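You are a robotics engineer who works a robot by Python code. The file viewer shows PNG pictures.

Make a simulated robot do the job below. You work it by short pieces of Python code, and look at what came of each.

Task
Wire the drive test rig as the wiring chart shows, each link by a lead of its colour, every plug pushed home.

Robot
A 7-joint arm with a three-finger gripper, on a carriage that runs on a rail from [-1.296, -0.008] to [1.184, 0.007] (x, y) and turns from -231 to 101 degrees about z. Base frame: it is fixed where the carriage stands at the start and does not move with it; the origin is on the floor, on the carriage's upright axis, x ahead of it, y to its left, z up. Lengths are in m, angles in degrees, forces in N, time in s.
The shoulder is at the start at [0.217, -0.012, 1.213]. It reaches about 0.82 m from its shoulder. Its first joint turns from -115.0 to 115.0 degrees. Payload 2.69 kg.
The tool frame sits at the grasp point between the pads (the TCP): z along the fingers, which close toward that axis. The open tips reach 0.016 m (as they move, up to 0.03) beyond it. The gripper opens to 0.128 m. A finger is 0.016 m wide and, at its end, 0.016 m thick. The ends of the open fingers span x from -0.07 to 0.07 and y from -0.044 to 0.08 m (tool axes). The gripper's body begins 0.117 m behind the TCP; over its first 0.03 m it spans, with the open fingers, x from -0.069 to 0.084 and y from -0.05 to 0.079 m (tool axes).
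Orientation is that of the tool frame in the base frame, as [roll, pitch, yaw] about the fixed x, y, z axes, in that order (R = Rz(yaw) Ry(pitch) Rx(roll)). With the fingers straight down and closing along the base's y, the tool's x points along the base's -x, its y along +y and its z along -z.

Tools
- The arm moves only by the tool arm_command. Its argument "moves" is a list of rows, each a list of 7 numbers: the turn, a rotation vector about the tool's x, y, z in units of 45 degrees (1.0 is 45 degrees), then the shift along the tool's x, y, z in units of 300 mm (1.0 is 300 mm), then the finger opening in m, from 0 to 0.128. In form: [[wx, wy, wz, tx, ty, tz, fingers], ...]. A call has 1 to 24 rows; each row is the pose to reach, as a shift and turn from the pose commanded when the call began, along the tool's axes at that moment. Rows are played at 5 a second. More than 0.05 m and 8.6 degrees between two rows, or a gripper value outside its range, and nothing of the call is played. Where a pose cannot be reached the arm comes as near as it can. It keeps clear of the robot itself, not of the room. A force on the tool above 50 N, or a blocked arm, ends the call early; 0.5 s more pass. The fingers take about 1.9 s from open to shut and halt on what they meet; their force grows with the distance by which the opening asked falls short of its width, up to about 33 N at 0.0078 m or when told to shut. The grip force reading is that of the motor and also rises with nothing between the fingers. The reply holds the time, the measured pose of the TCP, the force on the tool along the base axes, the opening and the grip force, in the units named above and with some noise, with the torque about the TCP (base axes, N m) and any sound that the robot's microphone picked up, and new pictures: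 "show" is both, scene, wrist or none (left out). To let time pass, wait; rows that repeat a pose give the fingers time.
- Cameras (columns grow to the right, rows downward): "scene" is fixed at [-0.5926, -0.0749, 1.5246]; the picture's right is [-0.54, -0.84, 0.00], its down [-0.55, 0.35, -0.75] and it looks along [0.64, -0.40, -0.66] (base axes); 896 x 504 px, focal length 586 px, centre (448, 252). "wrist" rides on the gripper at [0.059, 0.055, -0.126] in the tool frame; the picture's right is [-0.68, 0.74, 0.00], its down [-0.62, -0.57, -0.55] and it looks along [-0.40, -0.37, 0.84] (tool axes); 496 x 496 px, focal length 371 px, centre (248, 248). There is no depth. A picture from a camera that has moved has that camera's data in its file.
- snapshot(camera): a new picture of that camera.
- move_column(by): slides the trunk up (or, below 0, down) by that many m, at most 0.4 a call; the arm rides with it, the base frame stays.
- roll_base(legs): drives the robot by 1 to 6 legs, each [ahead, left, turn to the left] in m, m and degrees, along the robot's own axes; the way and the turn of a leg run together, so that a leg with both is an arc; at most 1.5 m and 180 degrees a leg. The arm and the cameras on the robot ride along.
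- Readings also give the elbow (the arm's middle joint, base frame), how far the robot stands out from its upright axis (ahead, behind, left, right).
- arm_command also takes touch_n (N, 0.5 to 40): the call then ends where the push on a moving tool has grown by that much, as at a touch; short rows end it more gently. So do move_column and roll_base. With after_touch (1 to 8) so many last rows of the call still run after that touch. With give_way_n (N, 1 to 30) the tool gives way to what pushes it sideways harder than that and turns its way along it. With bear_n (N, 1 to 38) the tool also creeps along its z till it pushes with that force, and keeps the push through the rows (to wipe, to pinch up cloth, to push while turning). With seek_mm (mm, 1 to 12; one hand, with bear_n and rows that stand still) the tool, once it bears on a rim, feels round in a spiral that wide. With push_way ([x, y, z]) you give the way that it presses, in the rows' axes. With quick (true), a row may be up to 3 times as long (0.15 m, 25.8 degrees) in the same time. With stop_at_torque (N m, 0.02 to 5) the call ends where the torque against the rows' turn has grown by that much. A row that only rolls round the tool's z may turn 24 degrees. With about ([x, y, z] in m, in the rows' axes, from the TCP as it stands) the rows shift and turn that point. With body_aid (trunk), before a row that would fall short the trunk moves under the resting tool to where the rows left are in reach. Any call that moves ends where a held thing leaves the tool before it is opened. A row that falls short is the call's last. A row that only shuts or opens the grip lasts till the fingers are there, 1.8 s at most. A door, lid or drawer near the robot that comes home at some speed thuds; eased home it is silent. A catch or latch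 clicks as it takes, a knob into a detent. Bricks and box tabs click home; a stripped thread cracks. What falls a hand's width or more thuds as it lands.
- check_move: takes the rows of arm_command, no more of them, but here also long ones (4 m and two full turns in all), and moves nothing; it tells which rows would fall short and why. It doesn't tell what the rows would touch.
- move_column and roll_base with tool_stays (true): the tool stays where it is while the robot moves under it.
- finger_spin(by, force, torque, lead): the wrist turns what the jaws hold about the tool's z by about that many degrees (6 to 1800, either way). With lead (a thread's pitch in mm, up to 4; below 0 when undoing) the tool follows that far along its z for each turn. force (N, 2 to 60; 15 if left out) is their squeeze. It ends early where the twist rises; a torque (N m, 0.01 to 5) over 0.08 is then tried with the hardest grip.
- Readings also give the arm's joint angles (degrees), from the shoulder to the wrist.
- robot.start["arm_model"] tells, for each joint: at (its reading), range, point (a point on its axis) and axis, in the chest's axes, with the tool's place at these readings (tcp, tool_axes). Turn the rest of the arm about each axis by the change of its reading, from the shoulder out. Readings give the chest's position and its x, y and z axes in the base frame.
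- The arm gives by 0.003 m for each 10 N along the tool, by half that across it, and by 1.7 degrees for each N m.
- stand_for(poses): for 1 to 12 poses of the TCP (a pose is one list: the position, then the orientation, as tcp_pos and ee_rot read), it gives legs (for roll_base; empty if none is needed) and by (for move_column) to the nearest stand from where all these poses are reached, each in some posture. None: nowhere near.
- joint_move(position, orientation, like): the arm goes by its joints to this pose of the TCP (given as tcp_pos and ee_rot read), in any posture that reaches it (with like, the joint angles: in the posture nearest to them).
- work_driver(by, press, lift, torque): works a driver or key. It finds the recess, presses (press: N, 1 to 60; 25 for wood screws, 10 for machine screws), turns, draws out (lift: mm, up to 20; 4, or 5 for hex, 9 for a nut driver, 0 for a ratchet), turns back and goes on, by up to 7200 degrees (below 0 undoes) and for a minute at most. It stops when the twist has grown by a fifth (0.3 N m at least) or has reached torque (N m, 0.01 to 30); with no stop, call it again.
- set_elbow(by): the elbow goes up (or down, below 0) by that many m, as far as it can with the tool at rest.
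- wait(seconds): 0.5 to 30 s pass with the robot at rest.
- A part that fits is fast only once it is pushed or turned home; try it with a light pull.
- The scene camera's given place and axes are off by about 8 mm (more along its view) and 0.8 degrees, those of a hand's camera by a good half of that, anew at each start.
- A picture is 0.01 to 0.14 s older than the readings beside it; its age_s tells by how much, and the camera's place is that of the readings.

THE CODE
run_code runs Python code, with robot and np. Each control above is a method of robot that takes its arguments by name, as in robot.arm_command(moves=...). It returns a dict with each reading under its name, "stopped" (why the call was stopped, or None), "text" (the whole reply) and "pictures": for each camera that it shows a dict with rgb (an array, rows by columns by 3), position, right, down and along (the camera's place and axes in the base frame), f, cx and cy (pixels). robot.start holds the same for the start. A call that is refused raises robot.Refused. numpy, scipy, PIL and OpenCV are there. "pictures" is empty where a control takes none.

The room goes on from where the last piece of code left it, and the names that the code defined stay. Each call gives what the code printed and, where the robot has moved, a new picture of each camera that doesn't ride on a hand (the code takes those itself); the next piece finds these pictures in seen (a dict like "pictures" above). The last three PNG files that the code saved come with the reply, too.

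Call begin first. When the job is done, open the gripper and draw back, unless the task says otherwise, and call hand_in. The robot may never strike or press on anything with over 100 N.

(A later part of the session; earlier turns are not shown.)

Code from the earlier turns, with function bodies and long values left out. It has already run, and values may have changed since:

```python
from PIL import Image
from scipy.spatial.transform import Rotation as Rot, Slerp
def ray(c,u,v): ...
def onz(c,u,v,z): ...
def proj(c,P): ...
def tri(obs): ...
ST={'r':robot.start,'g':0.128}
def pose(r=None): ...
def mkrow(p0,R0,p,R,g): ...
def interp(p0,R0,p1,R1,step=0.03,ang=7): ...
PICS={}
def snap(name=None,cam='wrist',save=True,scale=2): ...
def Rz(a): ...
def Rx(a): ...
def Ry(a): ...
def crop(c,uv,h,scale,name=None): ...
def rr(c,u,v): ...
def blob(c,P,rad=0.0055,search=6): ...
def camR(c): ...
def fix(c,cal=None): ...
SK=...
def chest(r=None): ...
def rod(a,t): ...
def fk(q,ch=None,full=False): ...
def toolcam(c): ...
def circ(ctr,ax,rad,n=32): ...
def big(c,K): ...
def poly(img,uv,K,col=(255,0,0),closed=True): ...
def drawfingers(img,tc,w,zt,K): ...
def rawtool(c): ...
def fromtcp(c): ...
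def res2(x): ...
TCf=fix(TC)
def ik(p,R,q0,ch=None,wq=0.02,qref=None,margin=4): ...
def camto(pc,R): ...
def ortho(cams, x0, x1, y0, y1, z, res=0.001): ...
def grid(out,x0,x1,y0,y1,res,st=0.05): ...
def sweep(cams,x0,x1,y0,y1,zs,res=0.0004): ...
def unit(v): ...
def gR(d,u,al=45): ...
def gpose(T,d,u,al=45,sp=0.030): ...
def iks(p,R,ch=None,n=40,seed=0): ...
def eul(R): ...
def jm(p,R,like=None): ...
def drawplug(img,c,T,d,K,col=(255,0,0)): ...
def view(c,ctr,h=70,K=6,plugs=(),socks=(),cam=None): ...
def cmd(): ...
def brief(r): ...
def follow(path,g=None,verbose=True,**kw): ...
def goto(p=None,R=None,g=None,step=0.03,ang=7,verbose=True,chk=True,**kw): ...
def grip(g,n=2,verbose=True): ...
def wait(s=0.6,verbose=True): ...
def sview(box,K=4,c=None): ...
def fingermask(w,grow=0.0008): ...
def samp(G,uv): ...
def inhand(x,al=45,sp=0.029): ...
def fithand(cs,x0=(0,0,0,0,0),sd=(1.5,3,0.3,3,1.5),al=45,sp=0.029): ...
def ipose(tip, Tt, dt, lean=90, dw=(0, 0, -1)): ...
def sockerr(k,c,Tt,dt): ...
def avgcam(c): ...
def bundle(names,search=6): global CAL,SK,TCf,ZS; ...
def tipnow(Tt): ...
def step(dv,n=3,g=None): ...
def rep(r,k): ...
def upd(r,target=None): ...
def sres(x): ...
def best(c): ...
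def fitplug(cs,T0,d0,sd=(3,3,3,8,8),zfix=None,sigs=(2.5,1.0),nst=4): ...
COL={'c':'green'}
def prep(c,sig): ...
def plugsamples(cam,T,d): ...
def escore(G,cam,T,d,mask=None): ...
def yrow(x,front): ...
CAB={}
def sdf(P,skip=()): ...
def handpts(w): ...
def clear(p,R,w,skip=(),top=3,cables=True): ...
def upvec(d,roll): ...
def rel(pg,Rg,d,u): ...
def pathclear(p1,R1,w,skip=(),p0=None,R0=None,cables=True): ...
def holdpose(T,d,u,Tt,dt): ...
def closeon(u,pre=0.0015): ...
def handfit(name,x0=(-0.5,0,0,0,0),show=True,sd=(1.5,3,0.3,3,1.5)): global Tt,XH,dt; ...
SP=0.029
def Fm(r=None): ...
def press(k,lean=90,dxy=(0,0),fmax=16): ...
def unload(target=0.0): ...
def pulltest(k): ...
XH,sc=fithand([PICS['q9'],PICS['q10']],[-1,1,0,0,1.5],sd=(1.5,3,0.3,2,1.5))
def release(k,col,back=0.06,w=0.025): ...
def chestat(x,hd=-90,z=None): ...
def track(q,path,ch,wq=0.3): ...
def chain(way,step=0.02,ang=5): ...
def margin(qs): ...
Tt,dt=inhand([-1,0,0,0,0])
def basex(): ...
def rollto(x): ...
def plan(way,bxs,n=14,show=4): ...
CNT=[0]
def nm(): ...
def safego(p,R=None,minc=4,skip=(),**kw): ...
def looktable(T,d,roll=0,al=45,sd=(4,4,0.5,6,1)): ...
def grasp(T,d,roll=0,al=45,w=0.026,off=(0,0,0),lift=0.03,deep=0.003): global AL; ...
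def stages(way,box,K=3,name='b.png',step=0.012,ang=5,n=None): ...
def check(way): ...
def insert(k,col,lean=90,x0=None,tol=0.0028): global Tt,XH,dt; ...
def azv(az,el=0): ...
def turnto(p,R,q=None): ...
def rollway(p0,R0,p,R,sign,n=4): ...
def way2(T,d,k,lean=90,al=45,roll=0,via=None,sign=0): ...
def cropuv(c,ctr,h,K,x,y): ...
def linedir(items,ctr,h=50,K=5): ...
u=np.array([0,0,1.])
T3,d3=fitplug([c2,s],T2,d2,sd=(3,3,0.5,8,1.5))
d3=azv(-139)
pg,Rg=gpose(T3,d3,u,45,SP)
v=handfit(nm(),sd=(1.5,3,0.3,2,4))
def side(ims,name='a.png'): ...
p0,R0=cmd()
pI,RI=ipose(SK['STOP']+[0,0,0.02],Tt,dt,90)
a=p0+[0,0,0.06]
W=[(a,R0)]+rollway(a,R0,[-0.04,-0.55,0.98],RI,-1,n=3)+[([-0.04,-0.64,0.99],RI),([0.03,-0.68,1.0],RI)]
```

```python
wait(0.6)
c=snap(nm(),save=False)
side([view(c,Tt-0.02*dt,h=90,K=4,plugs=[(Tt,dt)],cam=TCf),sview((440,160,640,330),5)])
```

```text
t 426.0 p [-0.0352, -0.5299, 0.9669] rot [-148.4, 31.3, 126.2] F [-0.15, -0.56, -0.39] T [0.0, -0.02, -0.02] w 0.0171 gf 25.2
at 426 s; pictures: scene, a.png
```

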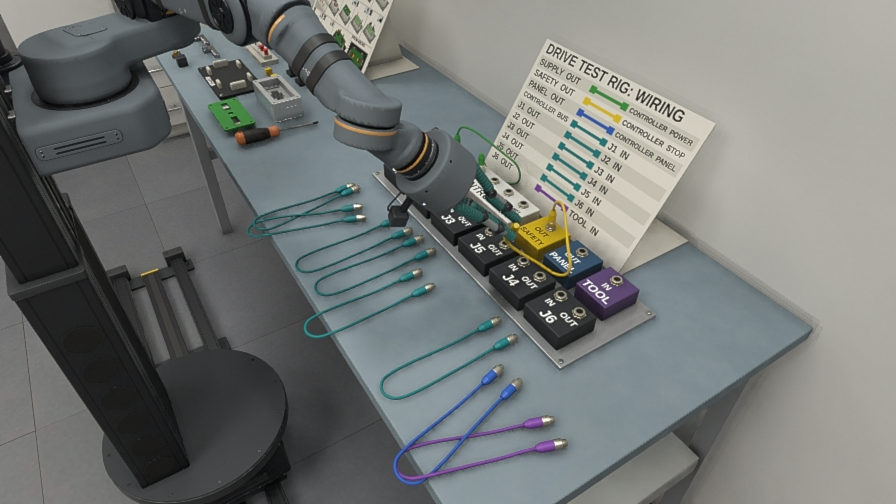

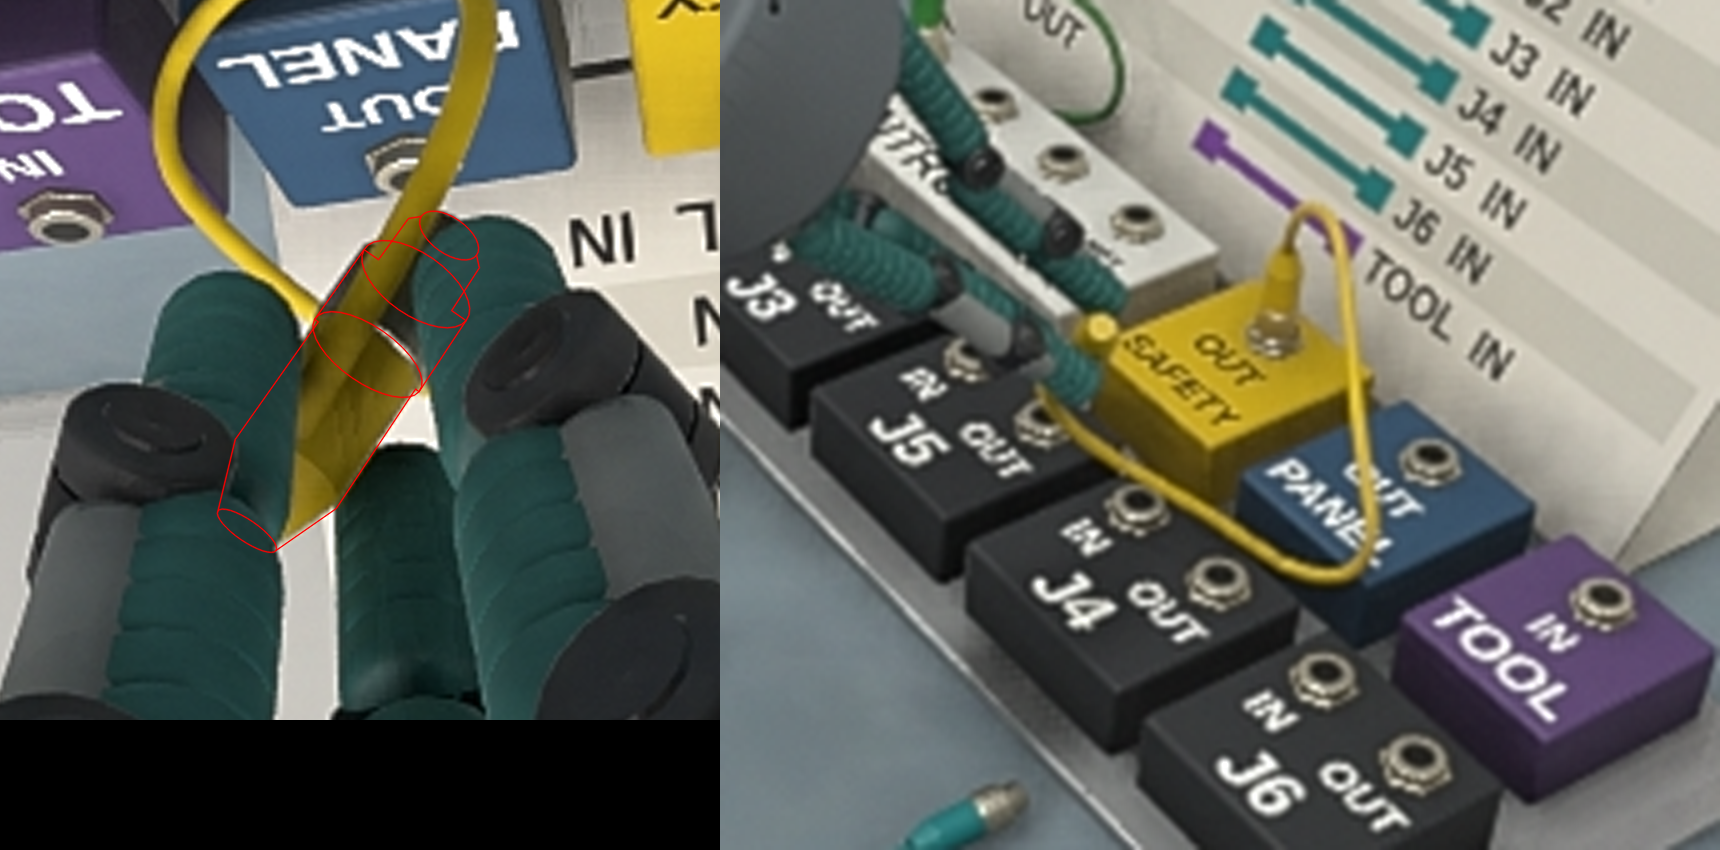

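```python
def follow(path,g=None,verbose=True,**kw):
    if g is not None: ST['g']=g
    r=None;i=0
    while i<len(path):
        p0,R0=cmd(); part=path[i:i+24]; w0=ST['r']['gripper_width']
        rows=[mkrow(p0,R0,p,R,ST['g']) for p,R in part]
        r=upd(robot.arm_command(moves=rows,**kw),part[-1])
        if r['stopped']:
            if 'held thing left' in r['stopped'] and abs(r['gripper_width']-w0)<0.0012 and r['gripper_force']>15:
                print('(held-thing stop, grip unchanged)')
                pm,Rm=pose(); j=int(np.argmin([np.linalg.norm(p-pm)+0.1*Rot.from_matrix(Rm.T@R).magnitude() for p,R in part]))
                path=interp(pm,Rm,*part[j],0.01,4)+path[i+j+1:]; i=0; continue
            break
        pe=np.linalg.norm(pose()[0]-part[-1][0])
        if pe>0.015: brief(r); raise RuntimeError('FELL SHORT %.3f'%pe)
        i+=24
    if verbose or (r['stopped'] and 'touch_n' not in kw): brief(r)
    elif r['stopped']: print('  touch:',r['stopped'][:60],r['tcp_pos'])
    if r['stopped'] and 'touch_n' not in kw: raise RuntimeError(r['stopped'])
    return r
stages([([-0.04,-0.55,0.98],RI),([-0.04,-0.62,0.99],RI),([0.02,-0.67,1.0],RI)],(440,100,680,350),K=3)
c=snap(nm(),save=False); view(c,Tt-0.02*dt,h=120,K=3,plugs=[(Tt,dt)],cam=TCf).save('a.png')
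```

```text
at 438 s; pictures: scene, b.png, a.png
```

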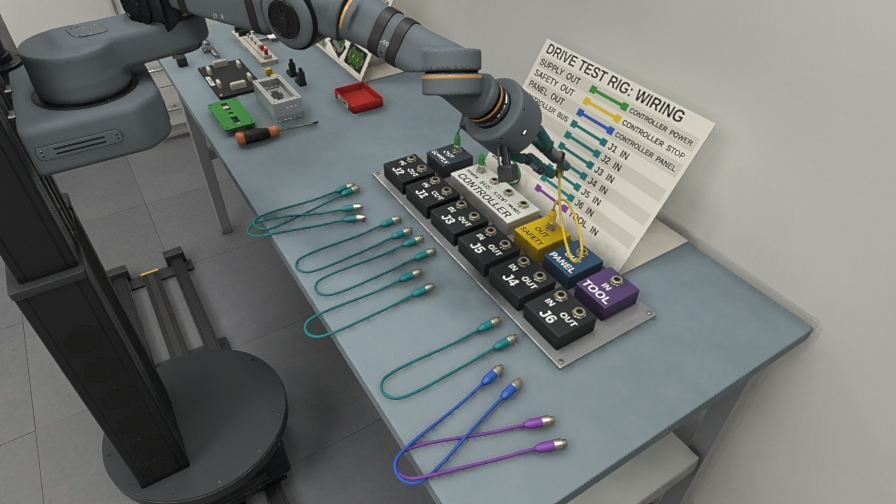

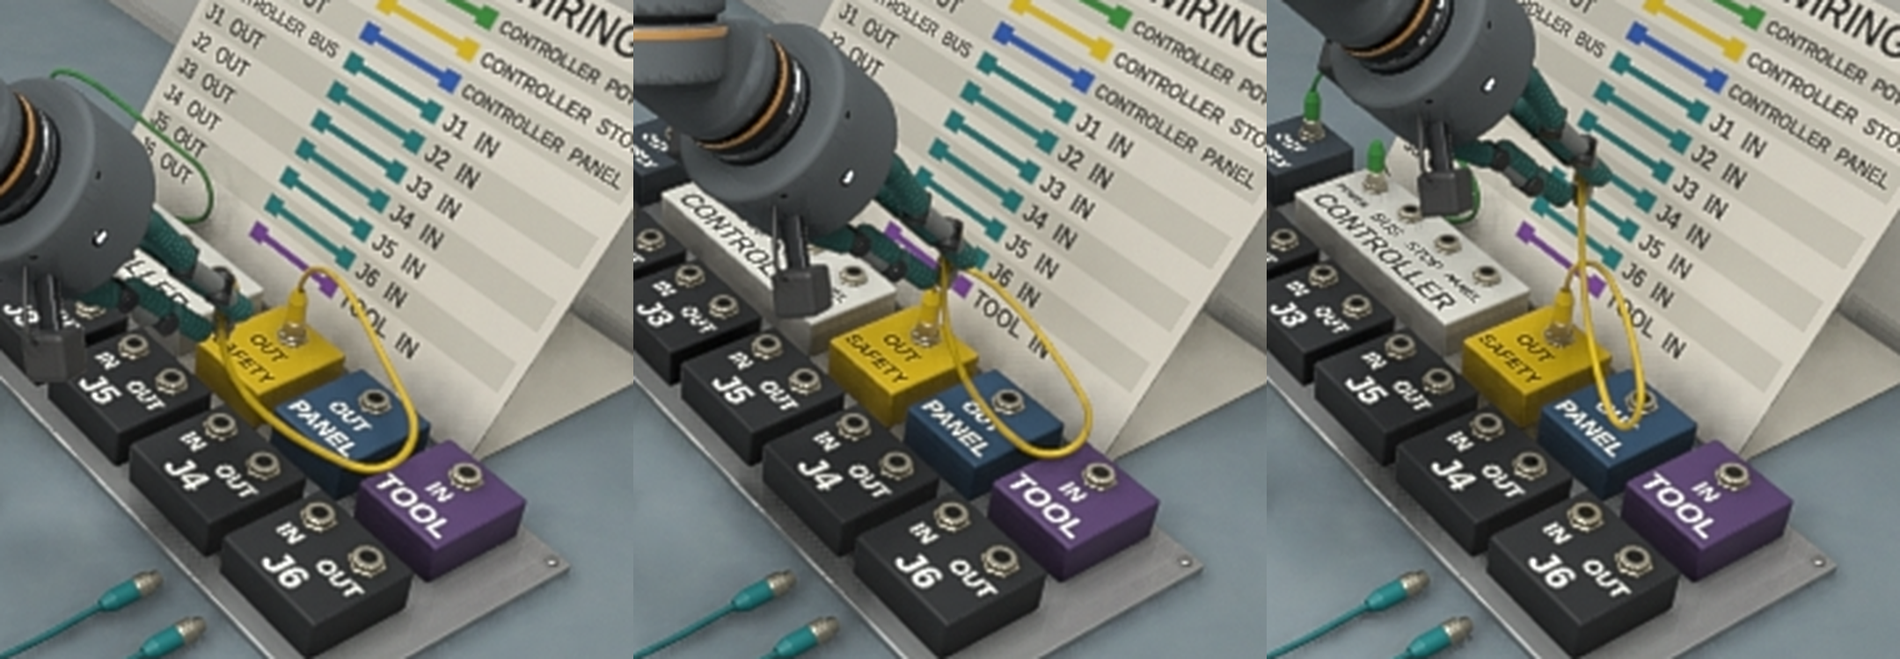

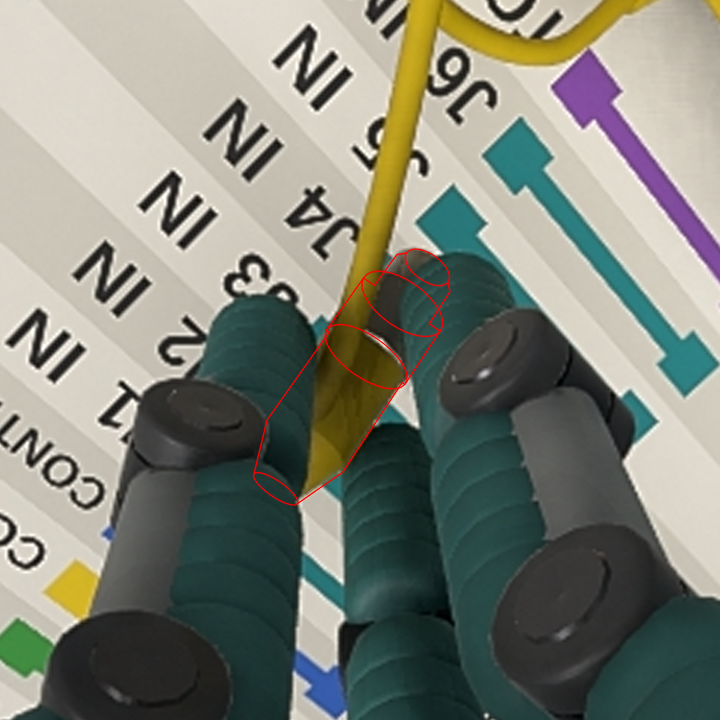

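```python
def rollstay(x):
    r=upd(robot.roll_base(legs=[[0,float(x-basex()),0]],tool_stays=True)); print('base',r['robot x, y, heading'],r['tcp_pos'],r['joint angles'],r['stopped'])
rollstay(0.32)
W=[([-0.07,-0.65,1.01],RI),([-0.07,-0.75,1.0],RI),([0.03,-0.75,0.995],RI),([0.13,-0.73,0.97],RI)]
for p,R in W: print(clear(np.array(p),R,0.017,cables=False))
stages(W,(460,80,680,320),K=3)
```

```text
base [0.3221, 0.0013, -90.0] [0.0186, -0.6694, 0.9991] [-43.7, 97.6, 71.7, 44.6, -113.9, -54.4, 18.7] None
[(127.9, 'skSAFETY', 'Atip'), (130.8, 'skPANEL', 'Atip'), (131.6, 'PANELbox', 'Atip')]
[(59.9, 'chart', 'Btip'), (124.6, 'skPANEL', 'Atip'), (126.1, 'skSAFETY', 'Atip')]
[(57.2, 'chart', 'Btip'), (88.3, 'skSAFETY', 'Atip'), (122.7, 'SAFETYbox', 'Atip')]
[(60.1, 'chart', 'Btip'), (91.9, 'skCPANEL', 'Atip'), (92.0, 'skSTOP', 'Atip')]
(held-thing stop, grip unchanged)
at 457 s; pictures: scene, b.png
```

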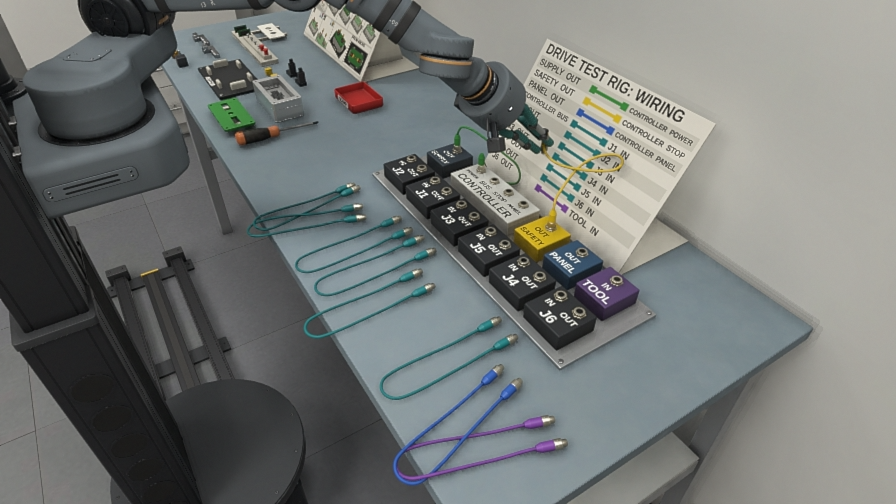

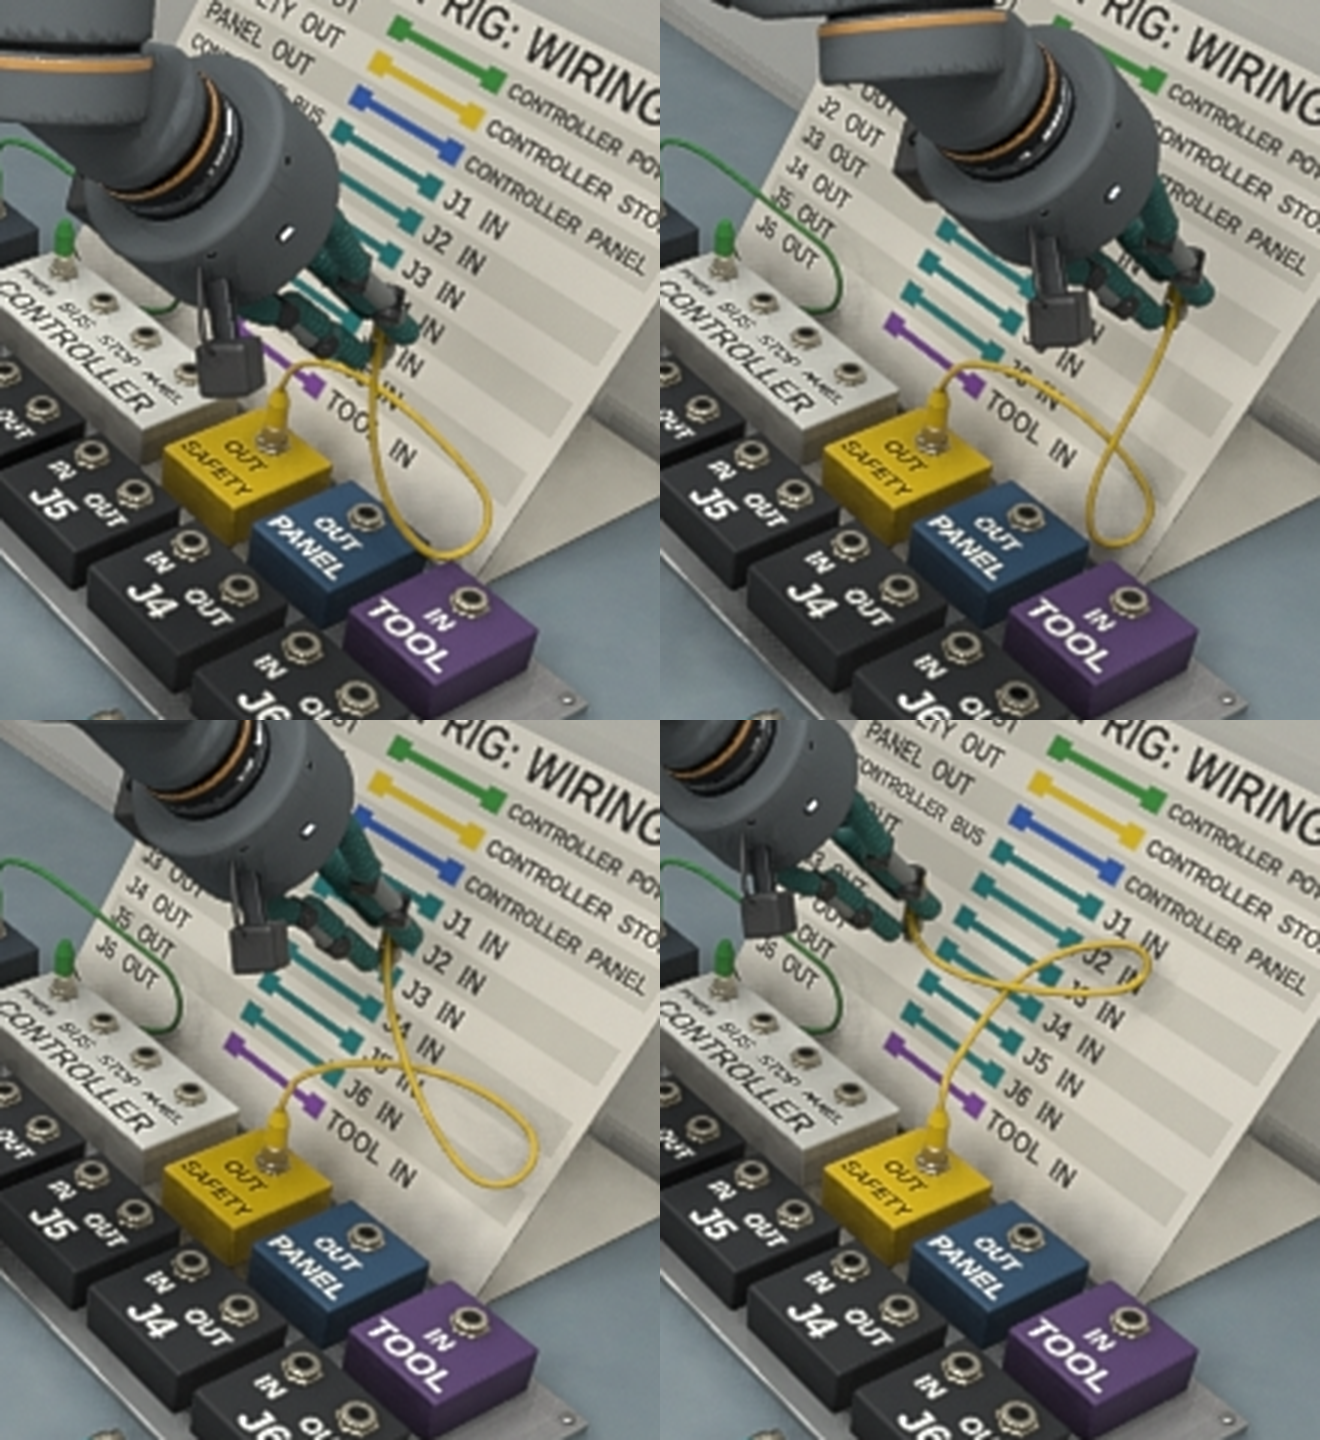

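```python
stages([(pI+[0,-0.005,0.03],RI),(pI,RI)],(460,80,680,320),K=3)
v=handfit(nm(),[XH[0],XH[1],0,0,0],sd=(0.5,0.5,0.2,1,1)); c=PICS['n%d'%CNT[0]]
print(sockerr('STOP',c,Tt,dt))
side([Image.fromarray(big(c,2)),v])
```

```text
inhand [-0.91  1.19  0.1   0.09 -0.12] 98 w 0.0171
(array([0.0001, 0.0002, 0.    ]), array([ 0.0002, -0.0013,  0.0197]), array([-0.0062,  0.0032, -1.    ]))
at 465 s; pictures: scene, b.png, a.png
```

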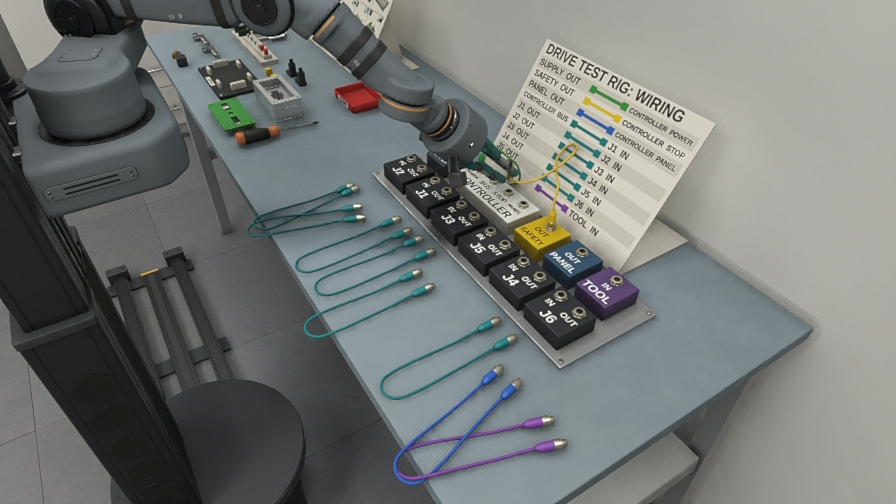

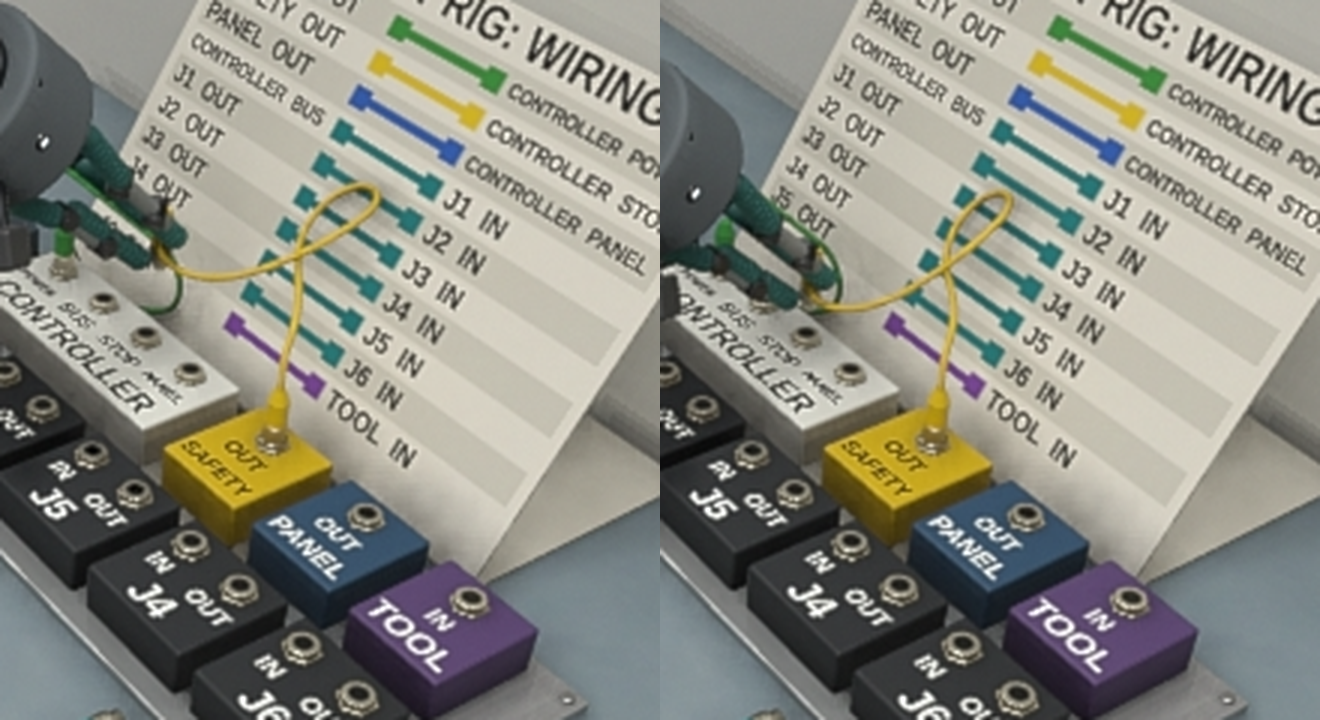

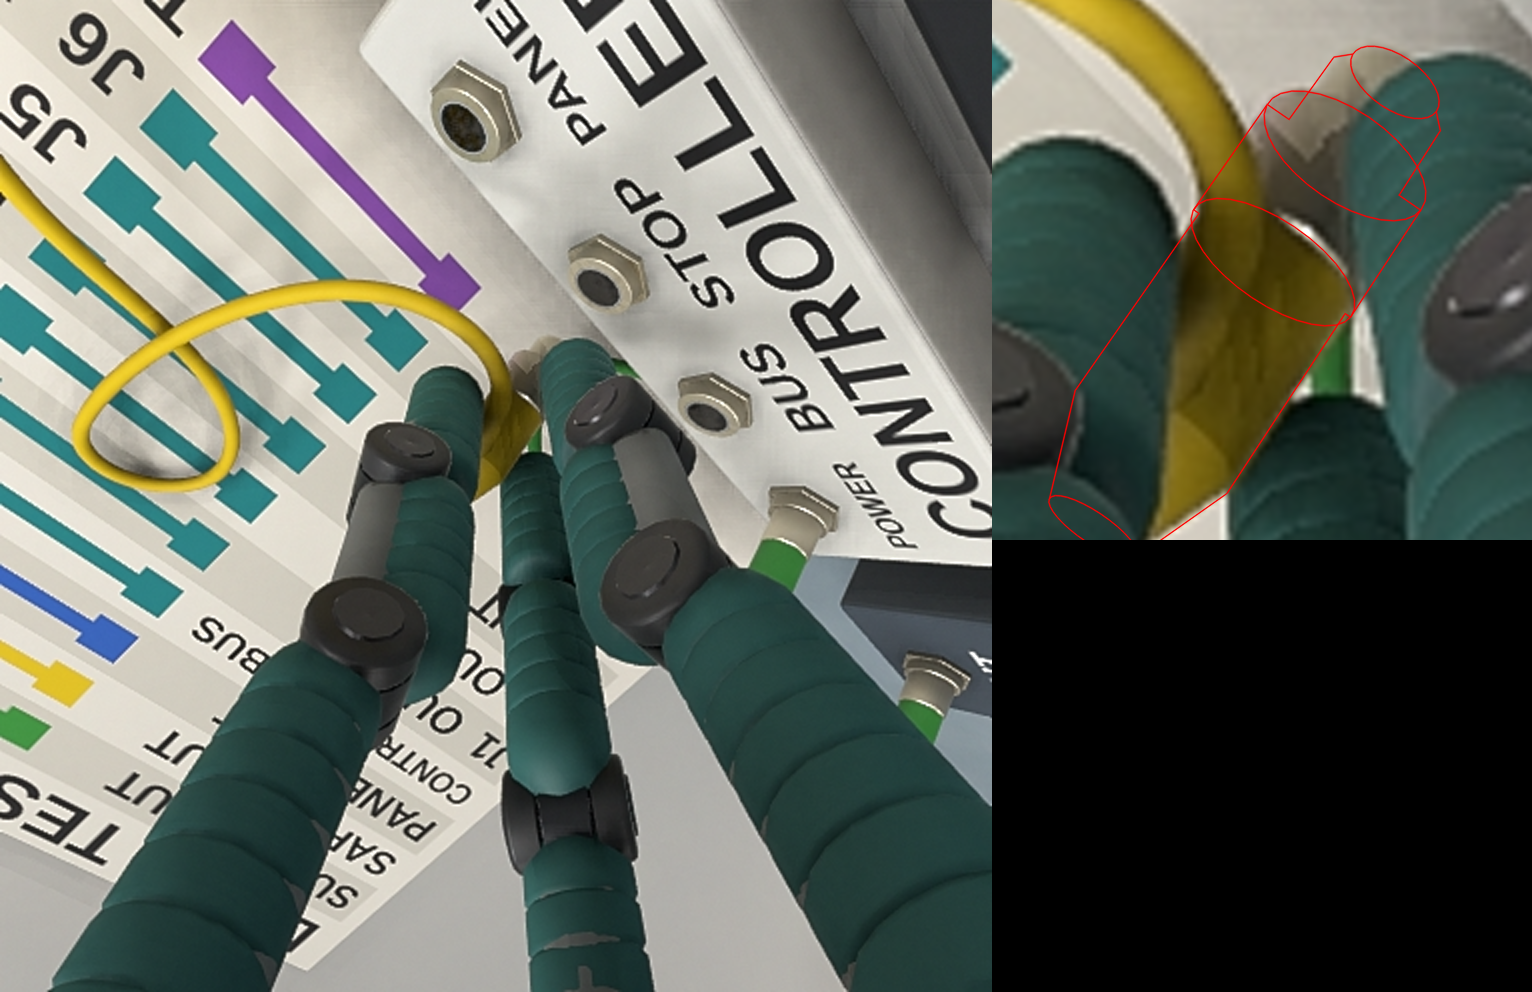

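```python
XH,_=fithand([c],[-0.6,1.2,0,0,-0.4],sd=(0.4,0.5,0.2,1,1));Tt,dt=inhand(XH)
ok=press('STOP')
if ok:
    pulltest('STOP'); release('STOP','yellow')
    c2=snap(nm(),save=False); side([Image.fromarray(big(c2,2)),sview((460,80,680,320),3)])
```

```text
STOP OK -0.5:-0.3(0.1,-0.0) -0.2:1.1(0.2,0.3) 1.1:2.9(0.5,-0.6) 1.3:4.2(0.8,-0.2) 2.8:5.8(0.9,-0.1) 3.1:6.9(1.1,0.3) 3.1:8.4(1.9,0.8) 3.5:10.2(2.0,0.9) 3.4:10.9(2.0,1.0) heard: snap 6.7:8.5(1.3,0.4) 8.7:10.8(1.7,1.1) 8.7:12.1(2.0,0.8) 8.7:15.3(2.8,2.0)
pull [ 0.   0.1 -2.8] rise mm 0.1 depth 8.7 [0.6 1.  0.8]
  touch: stopped in row 4: the force on the tool changed by as much a [0.1549, -0.6533, 0.904]
at 497 s; pictures: scene, a.png
```

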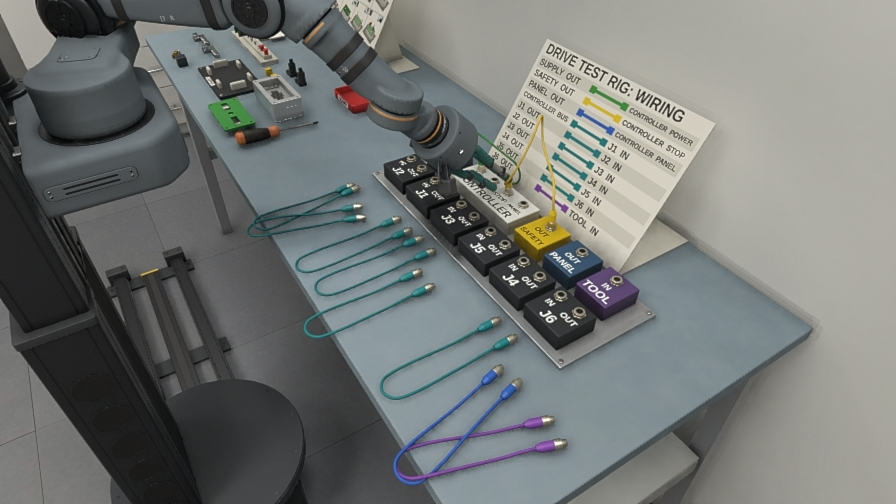

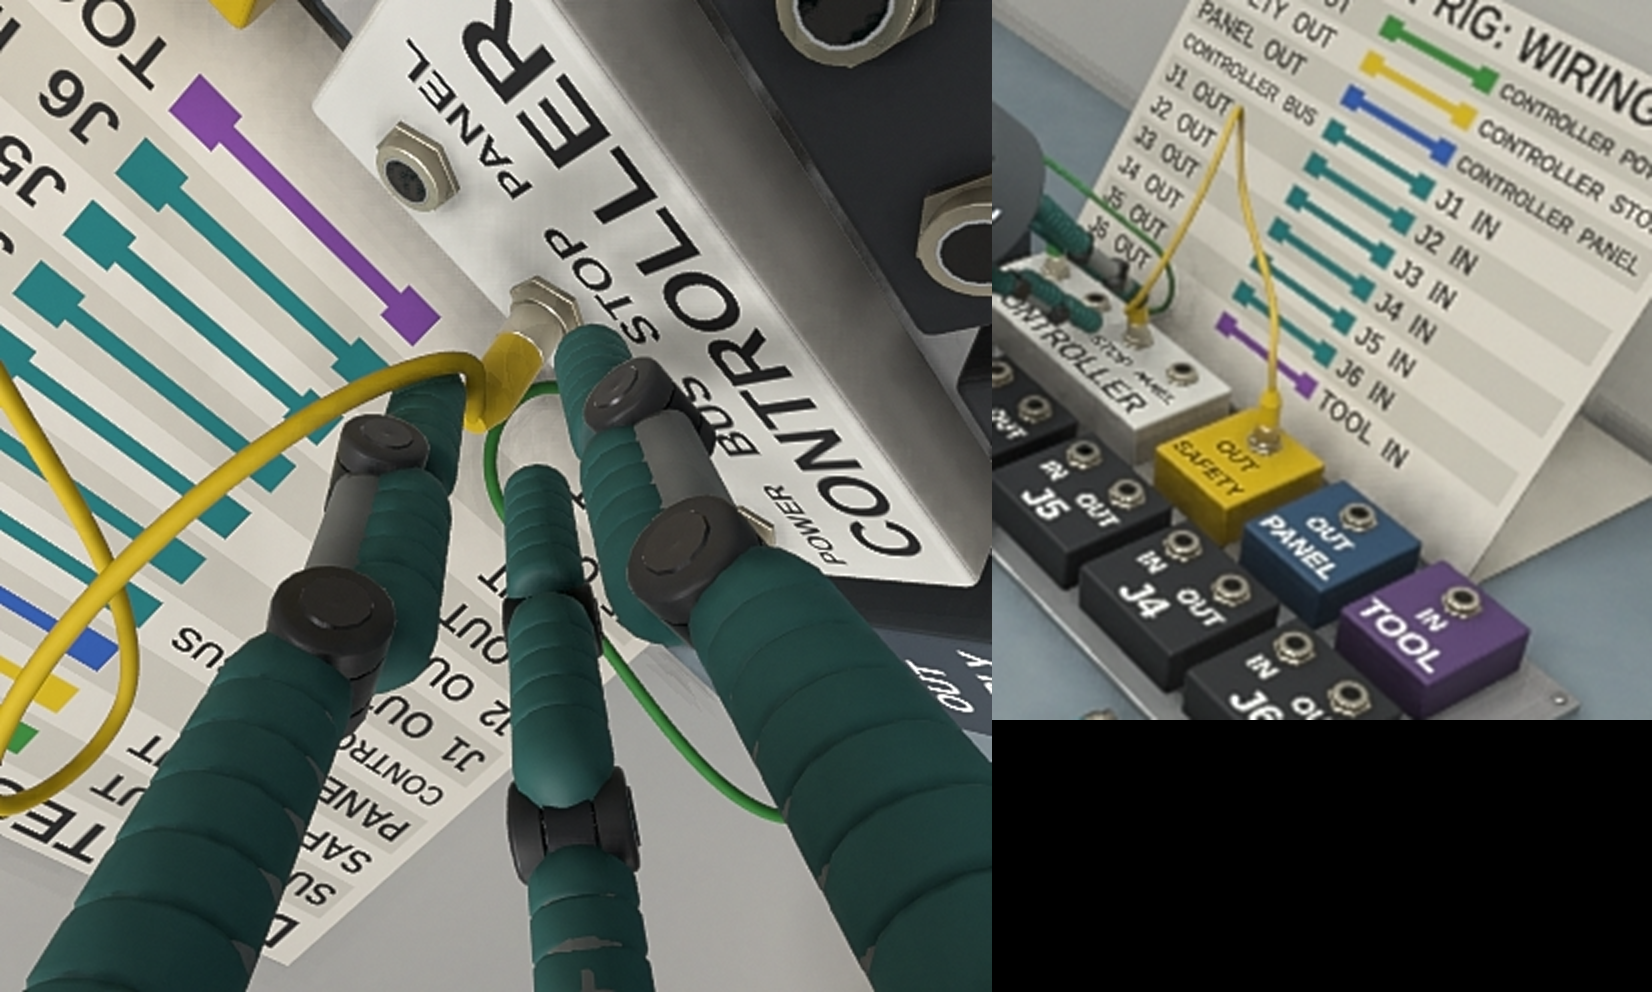

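```python
R0=cmd()[1]; dv=unit(-R0[:,2]+np.array([0.6,0,0]))
for i in range(10):
    r=step(dv*0.004,3); F=Fm(r); print(F.round(1),r['stopped'])
    if np.linalg.norm(F)>3: break
c2=snap(nm(),save=False); side([Image.fromarray(big(c2,2)),sview((460,80,680,320),3)])
```

```text
[ 0.3 -0.6 -0.1] None
[ 0.8 -1.3 -0.4] None
[ 1.  -2.6 -1.2] None
at 500 s; pictures: scene, a.png
```

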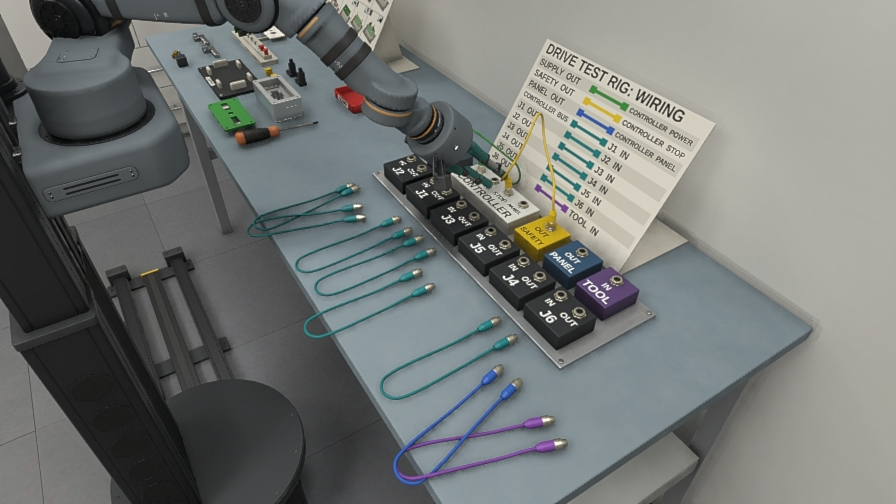

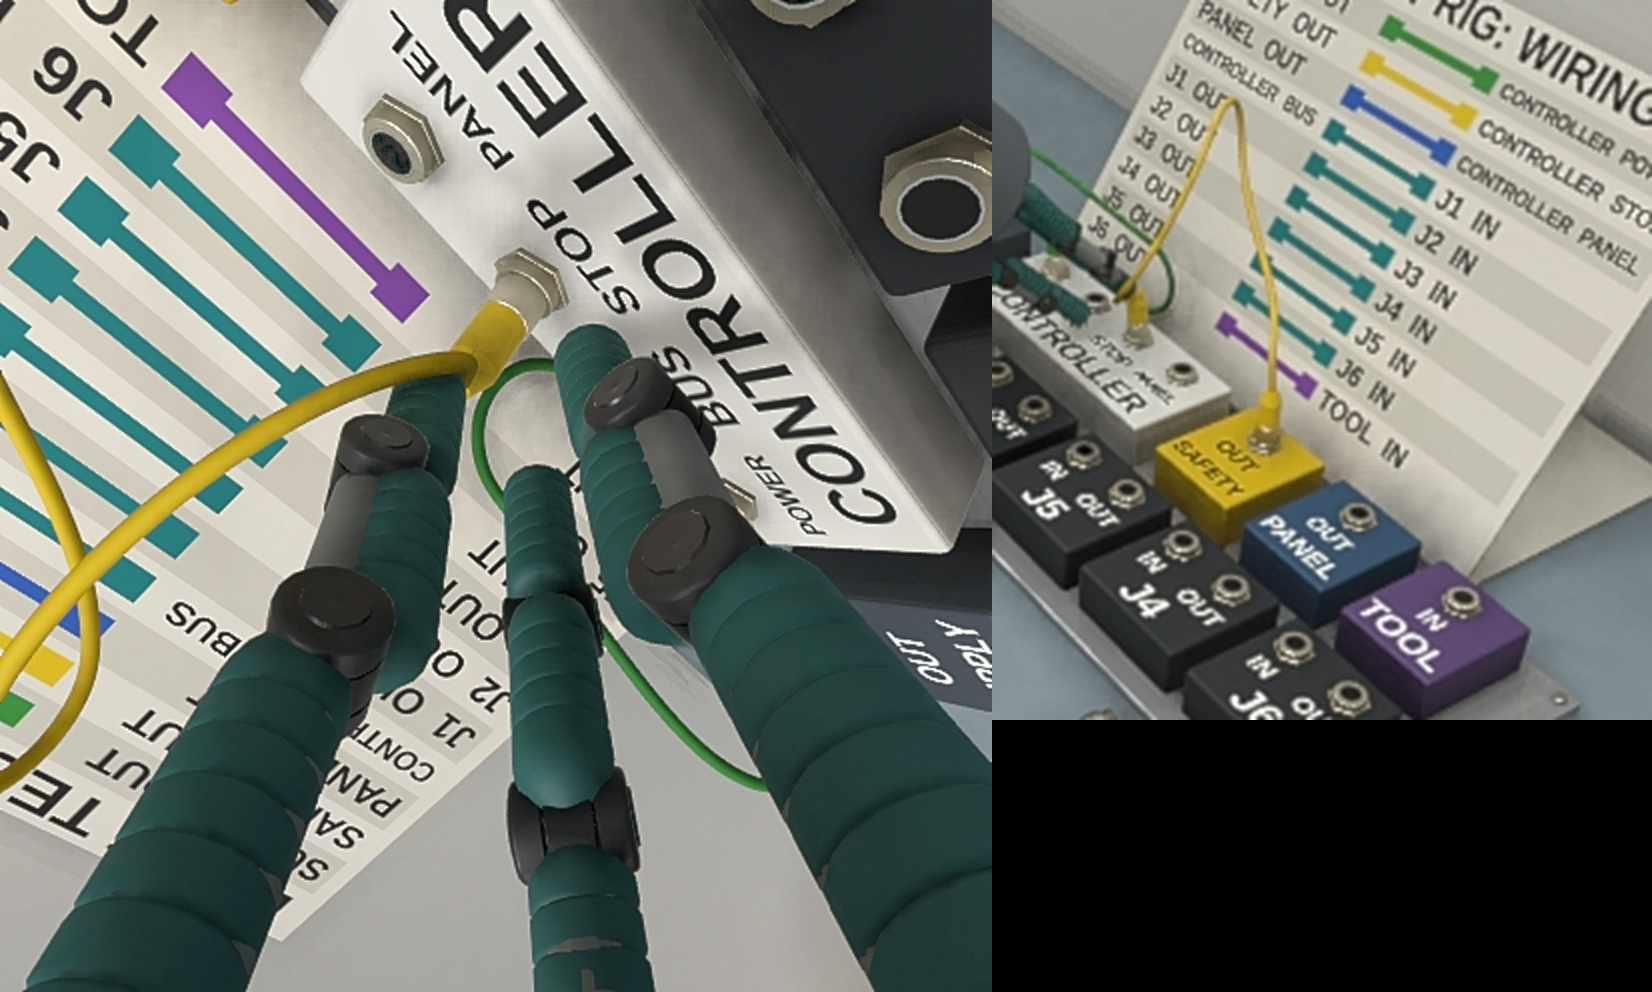

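```python
for dv in [[-0.002,-0.006,0.001],[0,-0.005,0.003]]+[[0,-0.001,0.004]]*8:
    r=step(dv,3); F=Fm(r); print(F.round(1),r['stopped'])
    if np.linalg.norm(F)>3.5: break
c2=snap(nm(),save=False); side([Image.fromarray(big(c2,2)),sview((460,80,680,320),3)])
```

```text
[-0.1 -0.   0.2] None
[-0.1  0.2  0.2] None
[0.  0.4 0.1] None
[ 0.3 -0.1  0.4] None
[0.1 0.2 0.4] None
[ 0.3  0.5 -0. ] None
[0.3 0.2 0.2] None
[ 0.2 -0.3  0. ] None
[ 0.  0. -0.] None
[-0.   0.2  0.3] None
at 507 s; pictures: scene, a.png
```

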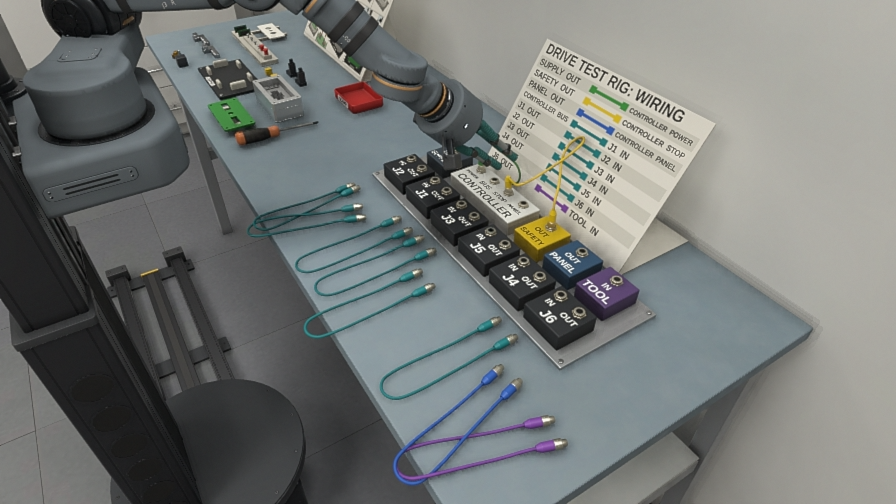

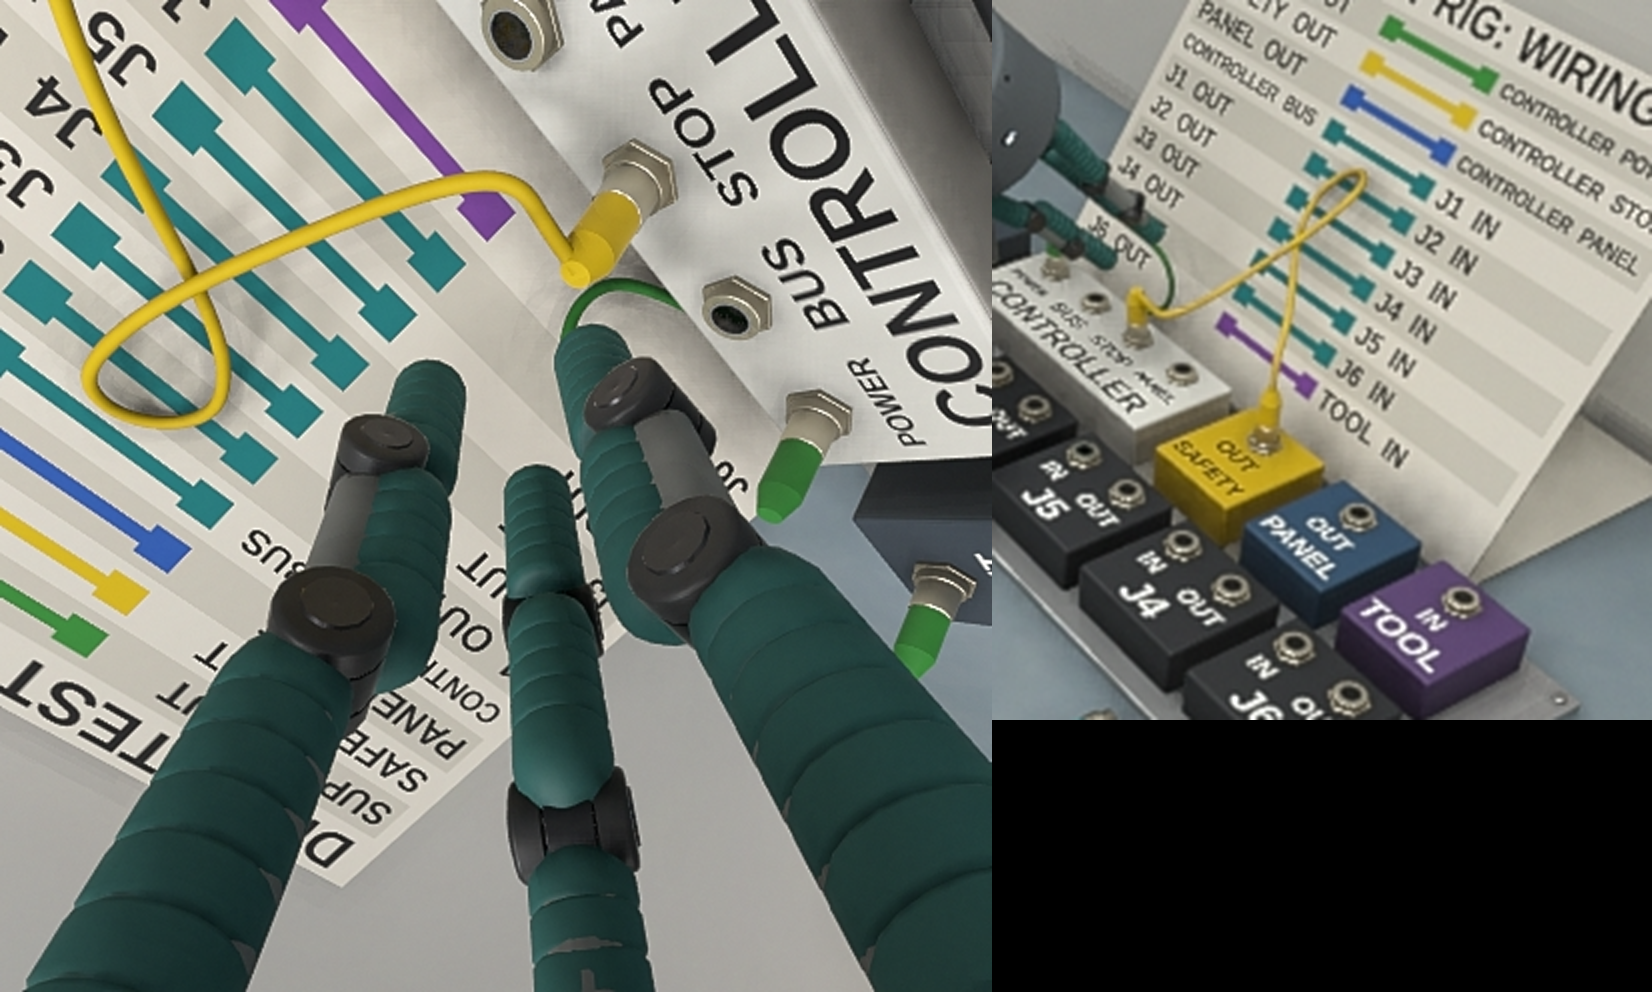

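```python
CAB.clear()
safego([0.15,-0.54,1.02])
COL['c']='blue'
T=np.array([-0.2055,-0.458,0.8072]);d=azv(-76)
def way1(T,d,k,lean=90,sign=-1,al=45,hi=0.1):
    u=upvec(d,0);pg,Rg=gpose(T,d,u,al,SP);T_,d_=inhand([-1,0,0,0,0],al,SP)
    pI,RI=ipose(SK[k],T_,d_,lean)
    a=pg+[0,-0.02,hi]; b=np.array([(a[0]+pI[0])/2,-0.48,a[2]])
    return [(pg+[0,0,0.16],Rg),(pg,Rg),(a,Rg)]+rollway(a,Rg,b,RI,sign)+[(pI+[0,0,0.03],RI),(pI,RI)]
W=way1(T,d,'CPANEL',hi=0.25)
bx,q=plan(W,[0.2,0.27,0.34,0.4])
rollto(bx); jm(*W[0],q); print(check(W[1:]))
def looktable(T,d,roll=0,al=45,sd=(4,4,0.5,6,1)):
    u=upvec(d,roll);pg,Rg=gpose(T,d,u,al,SP)
    grip(0.06,1,False)
    safego(pg+u*0.06+Rg[:,0]*0.008,Rg); wait(0.5,False); c1=snap(nm(),save=False)
    T,d=fitplug([c1],T,d,sd=sd)
    u=upvec(d,roll);pg,Rg=gpose(T,d,u,al,SP)
    grip(0.036,1,False)
    safego(pg+u*0.028,Rg); wait(0.5,False); c2=snap(nm(),save=False)
    T,d=fitplug([c1,c2],T,d,sd=(1.5,1.5,sd[2],3,sd[4]),sigs=(1.5,0.9),nst=1)
    side([view(c,T-0.02*d,h=55,K=5,plugs=[(T,d)]) for c in(c1,c2)])
    return T,d
T,d=looktable(T,d)
```

```text
plan 12 0.2 [  36.   49.   48.  105. -103.  -64.  141.] [65. 46. 42. 21. 58. 93. 13.] 6
plan 11 0.2 [  32.   53.   49.  103. -104.  -65.  143.] [60. 39. 44. 26. 57. 91. 12.] 5
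plan 1 0.27 [  45.   37.   55.   88. -106.  -70.  154.] [65. 53. 47. 31. 57. 87.  2.] 6
plan 0 0.27 [  42.   41.   55.   86. -107.  -71.  156.] [68. 47. 50. 36. 56. 85.  1.] 6
base [0.2026, 0.0049, -89.6] [0.0298, -0.542, 1.0196] None
t 513.9 p [-0.216, -0.4179, 0.9907] rot [135.0, -0.1, 14.0] F [0.4, 0.5, 0.1] T [0.0, -0.02, -0.05] w 0.0246 gf 0.0
[36.4, 47.6, 47.2, 105.5, -103.2, -63.6, 141.5]
every row is in reach
fit [-0.2031 -0.4568  0.8069] [ 0.2729 -0.962  -0.008 ] az -74.2 el -0.5 [-0.5 -2.  -0.2 -1.8 -0.5] 151
fit [-0.2038 -0.4574  0.807 ] [ 0.2527 -0.9675 -0.0122] az -75.4 el -0.7 [ 0.3  0.4  0.3  1.2 -0.2] 112
at 519 s; pictures: scene, a.png
```

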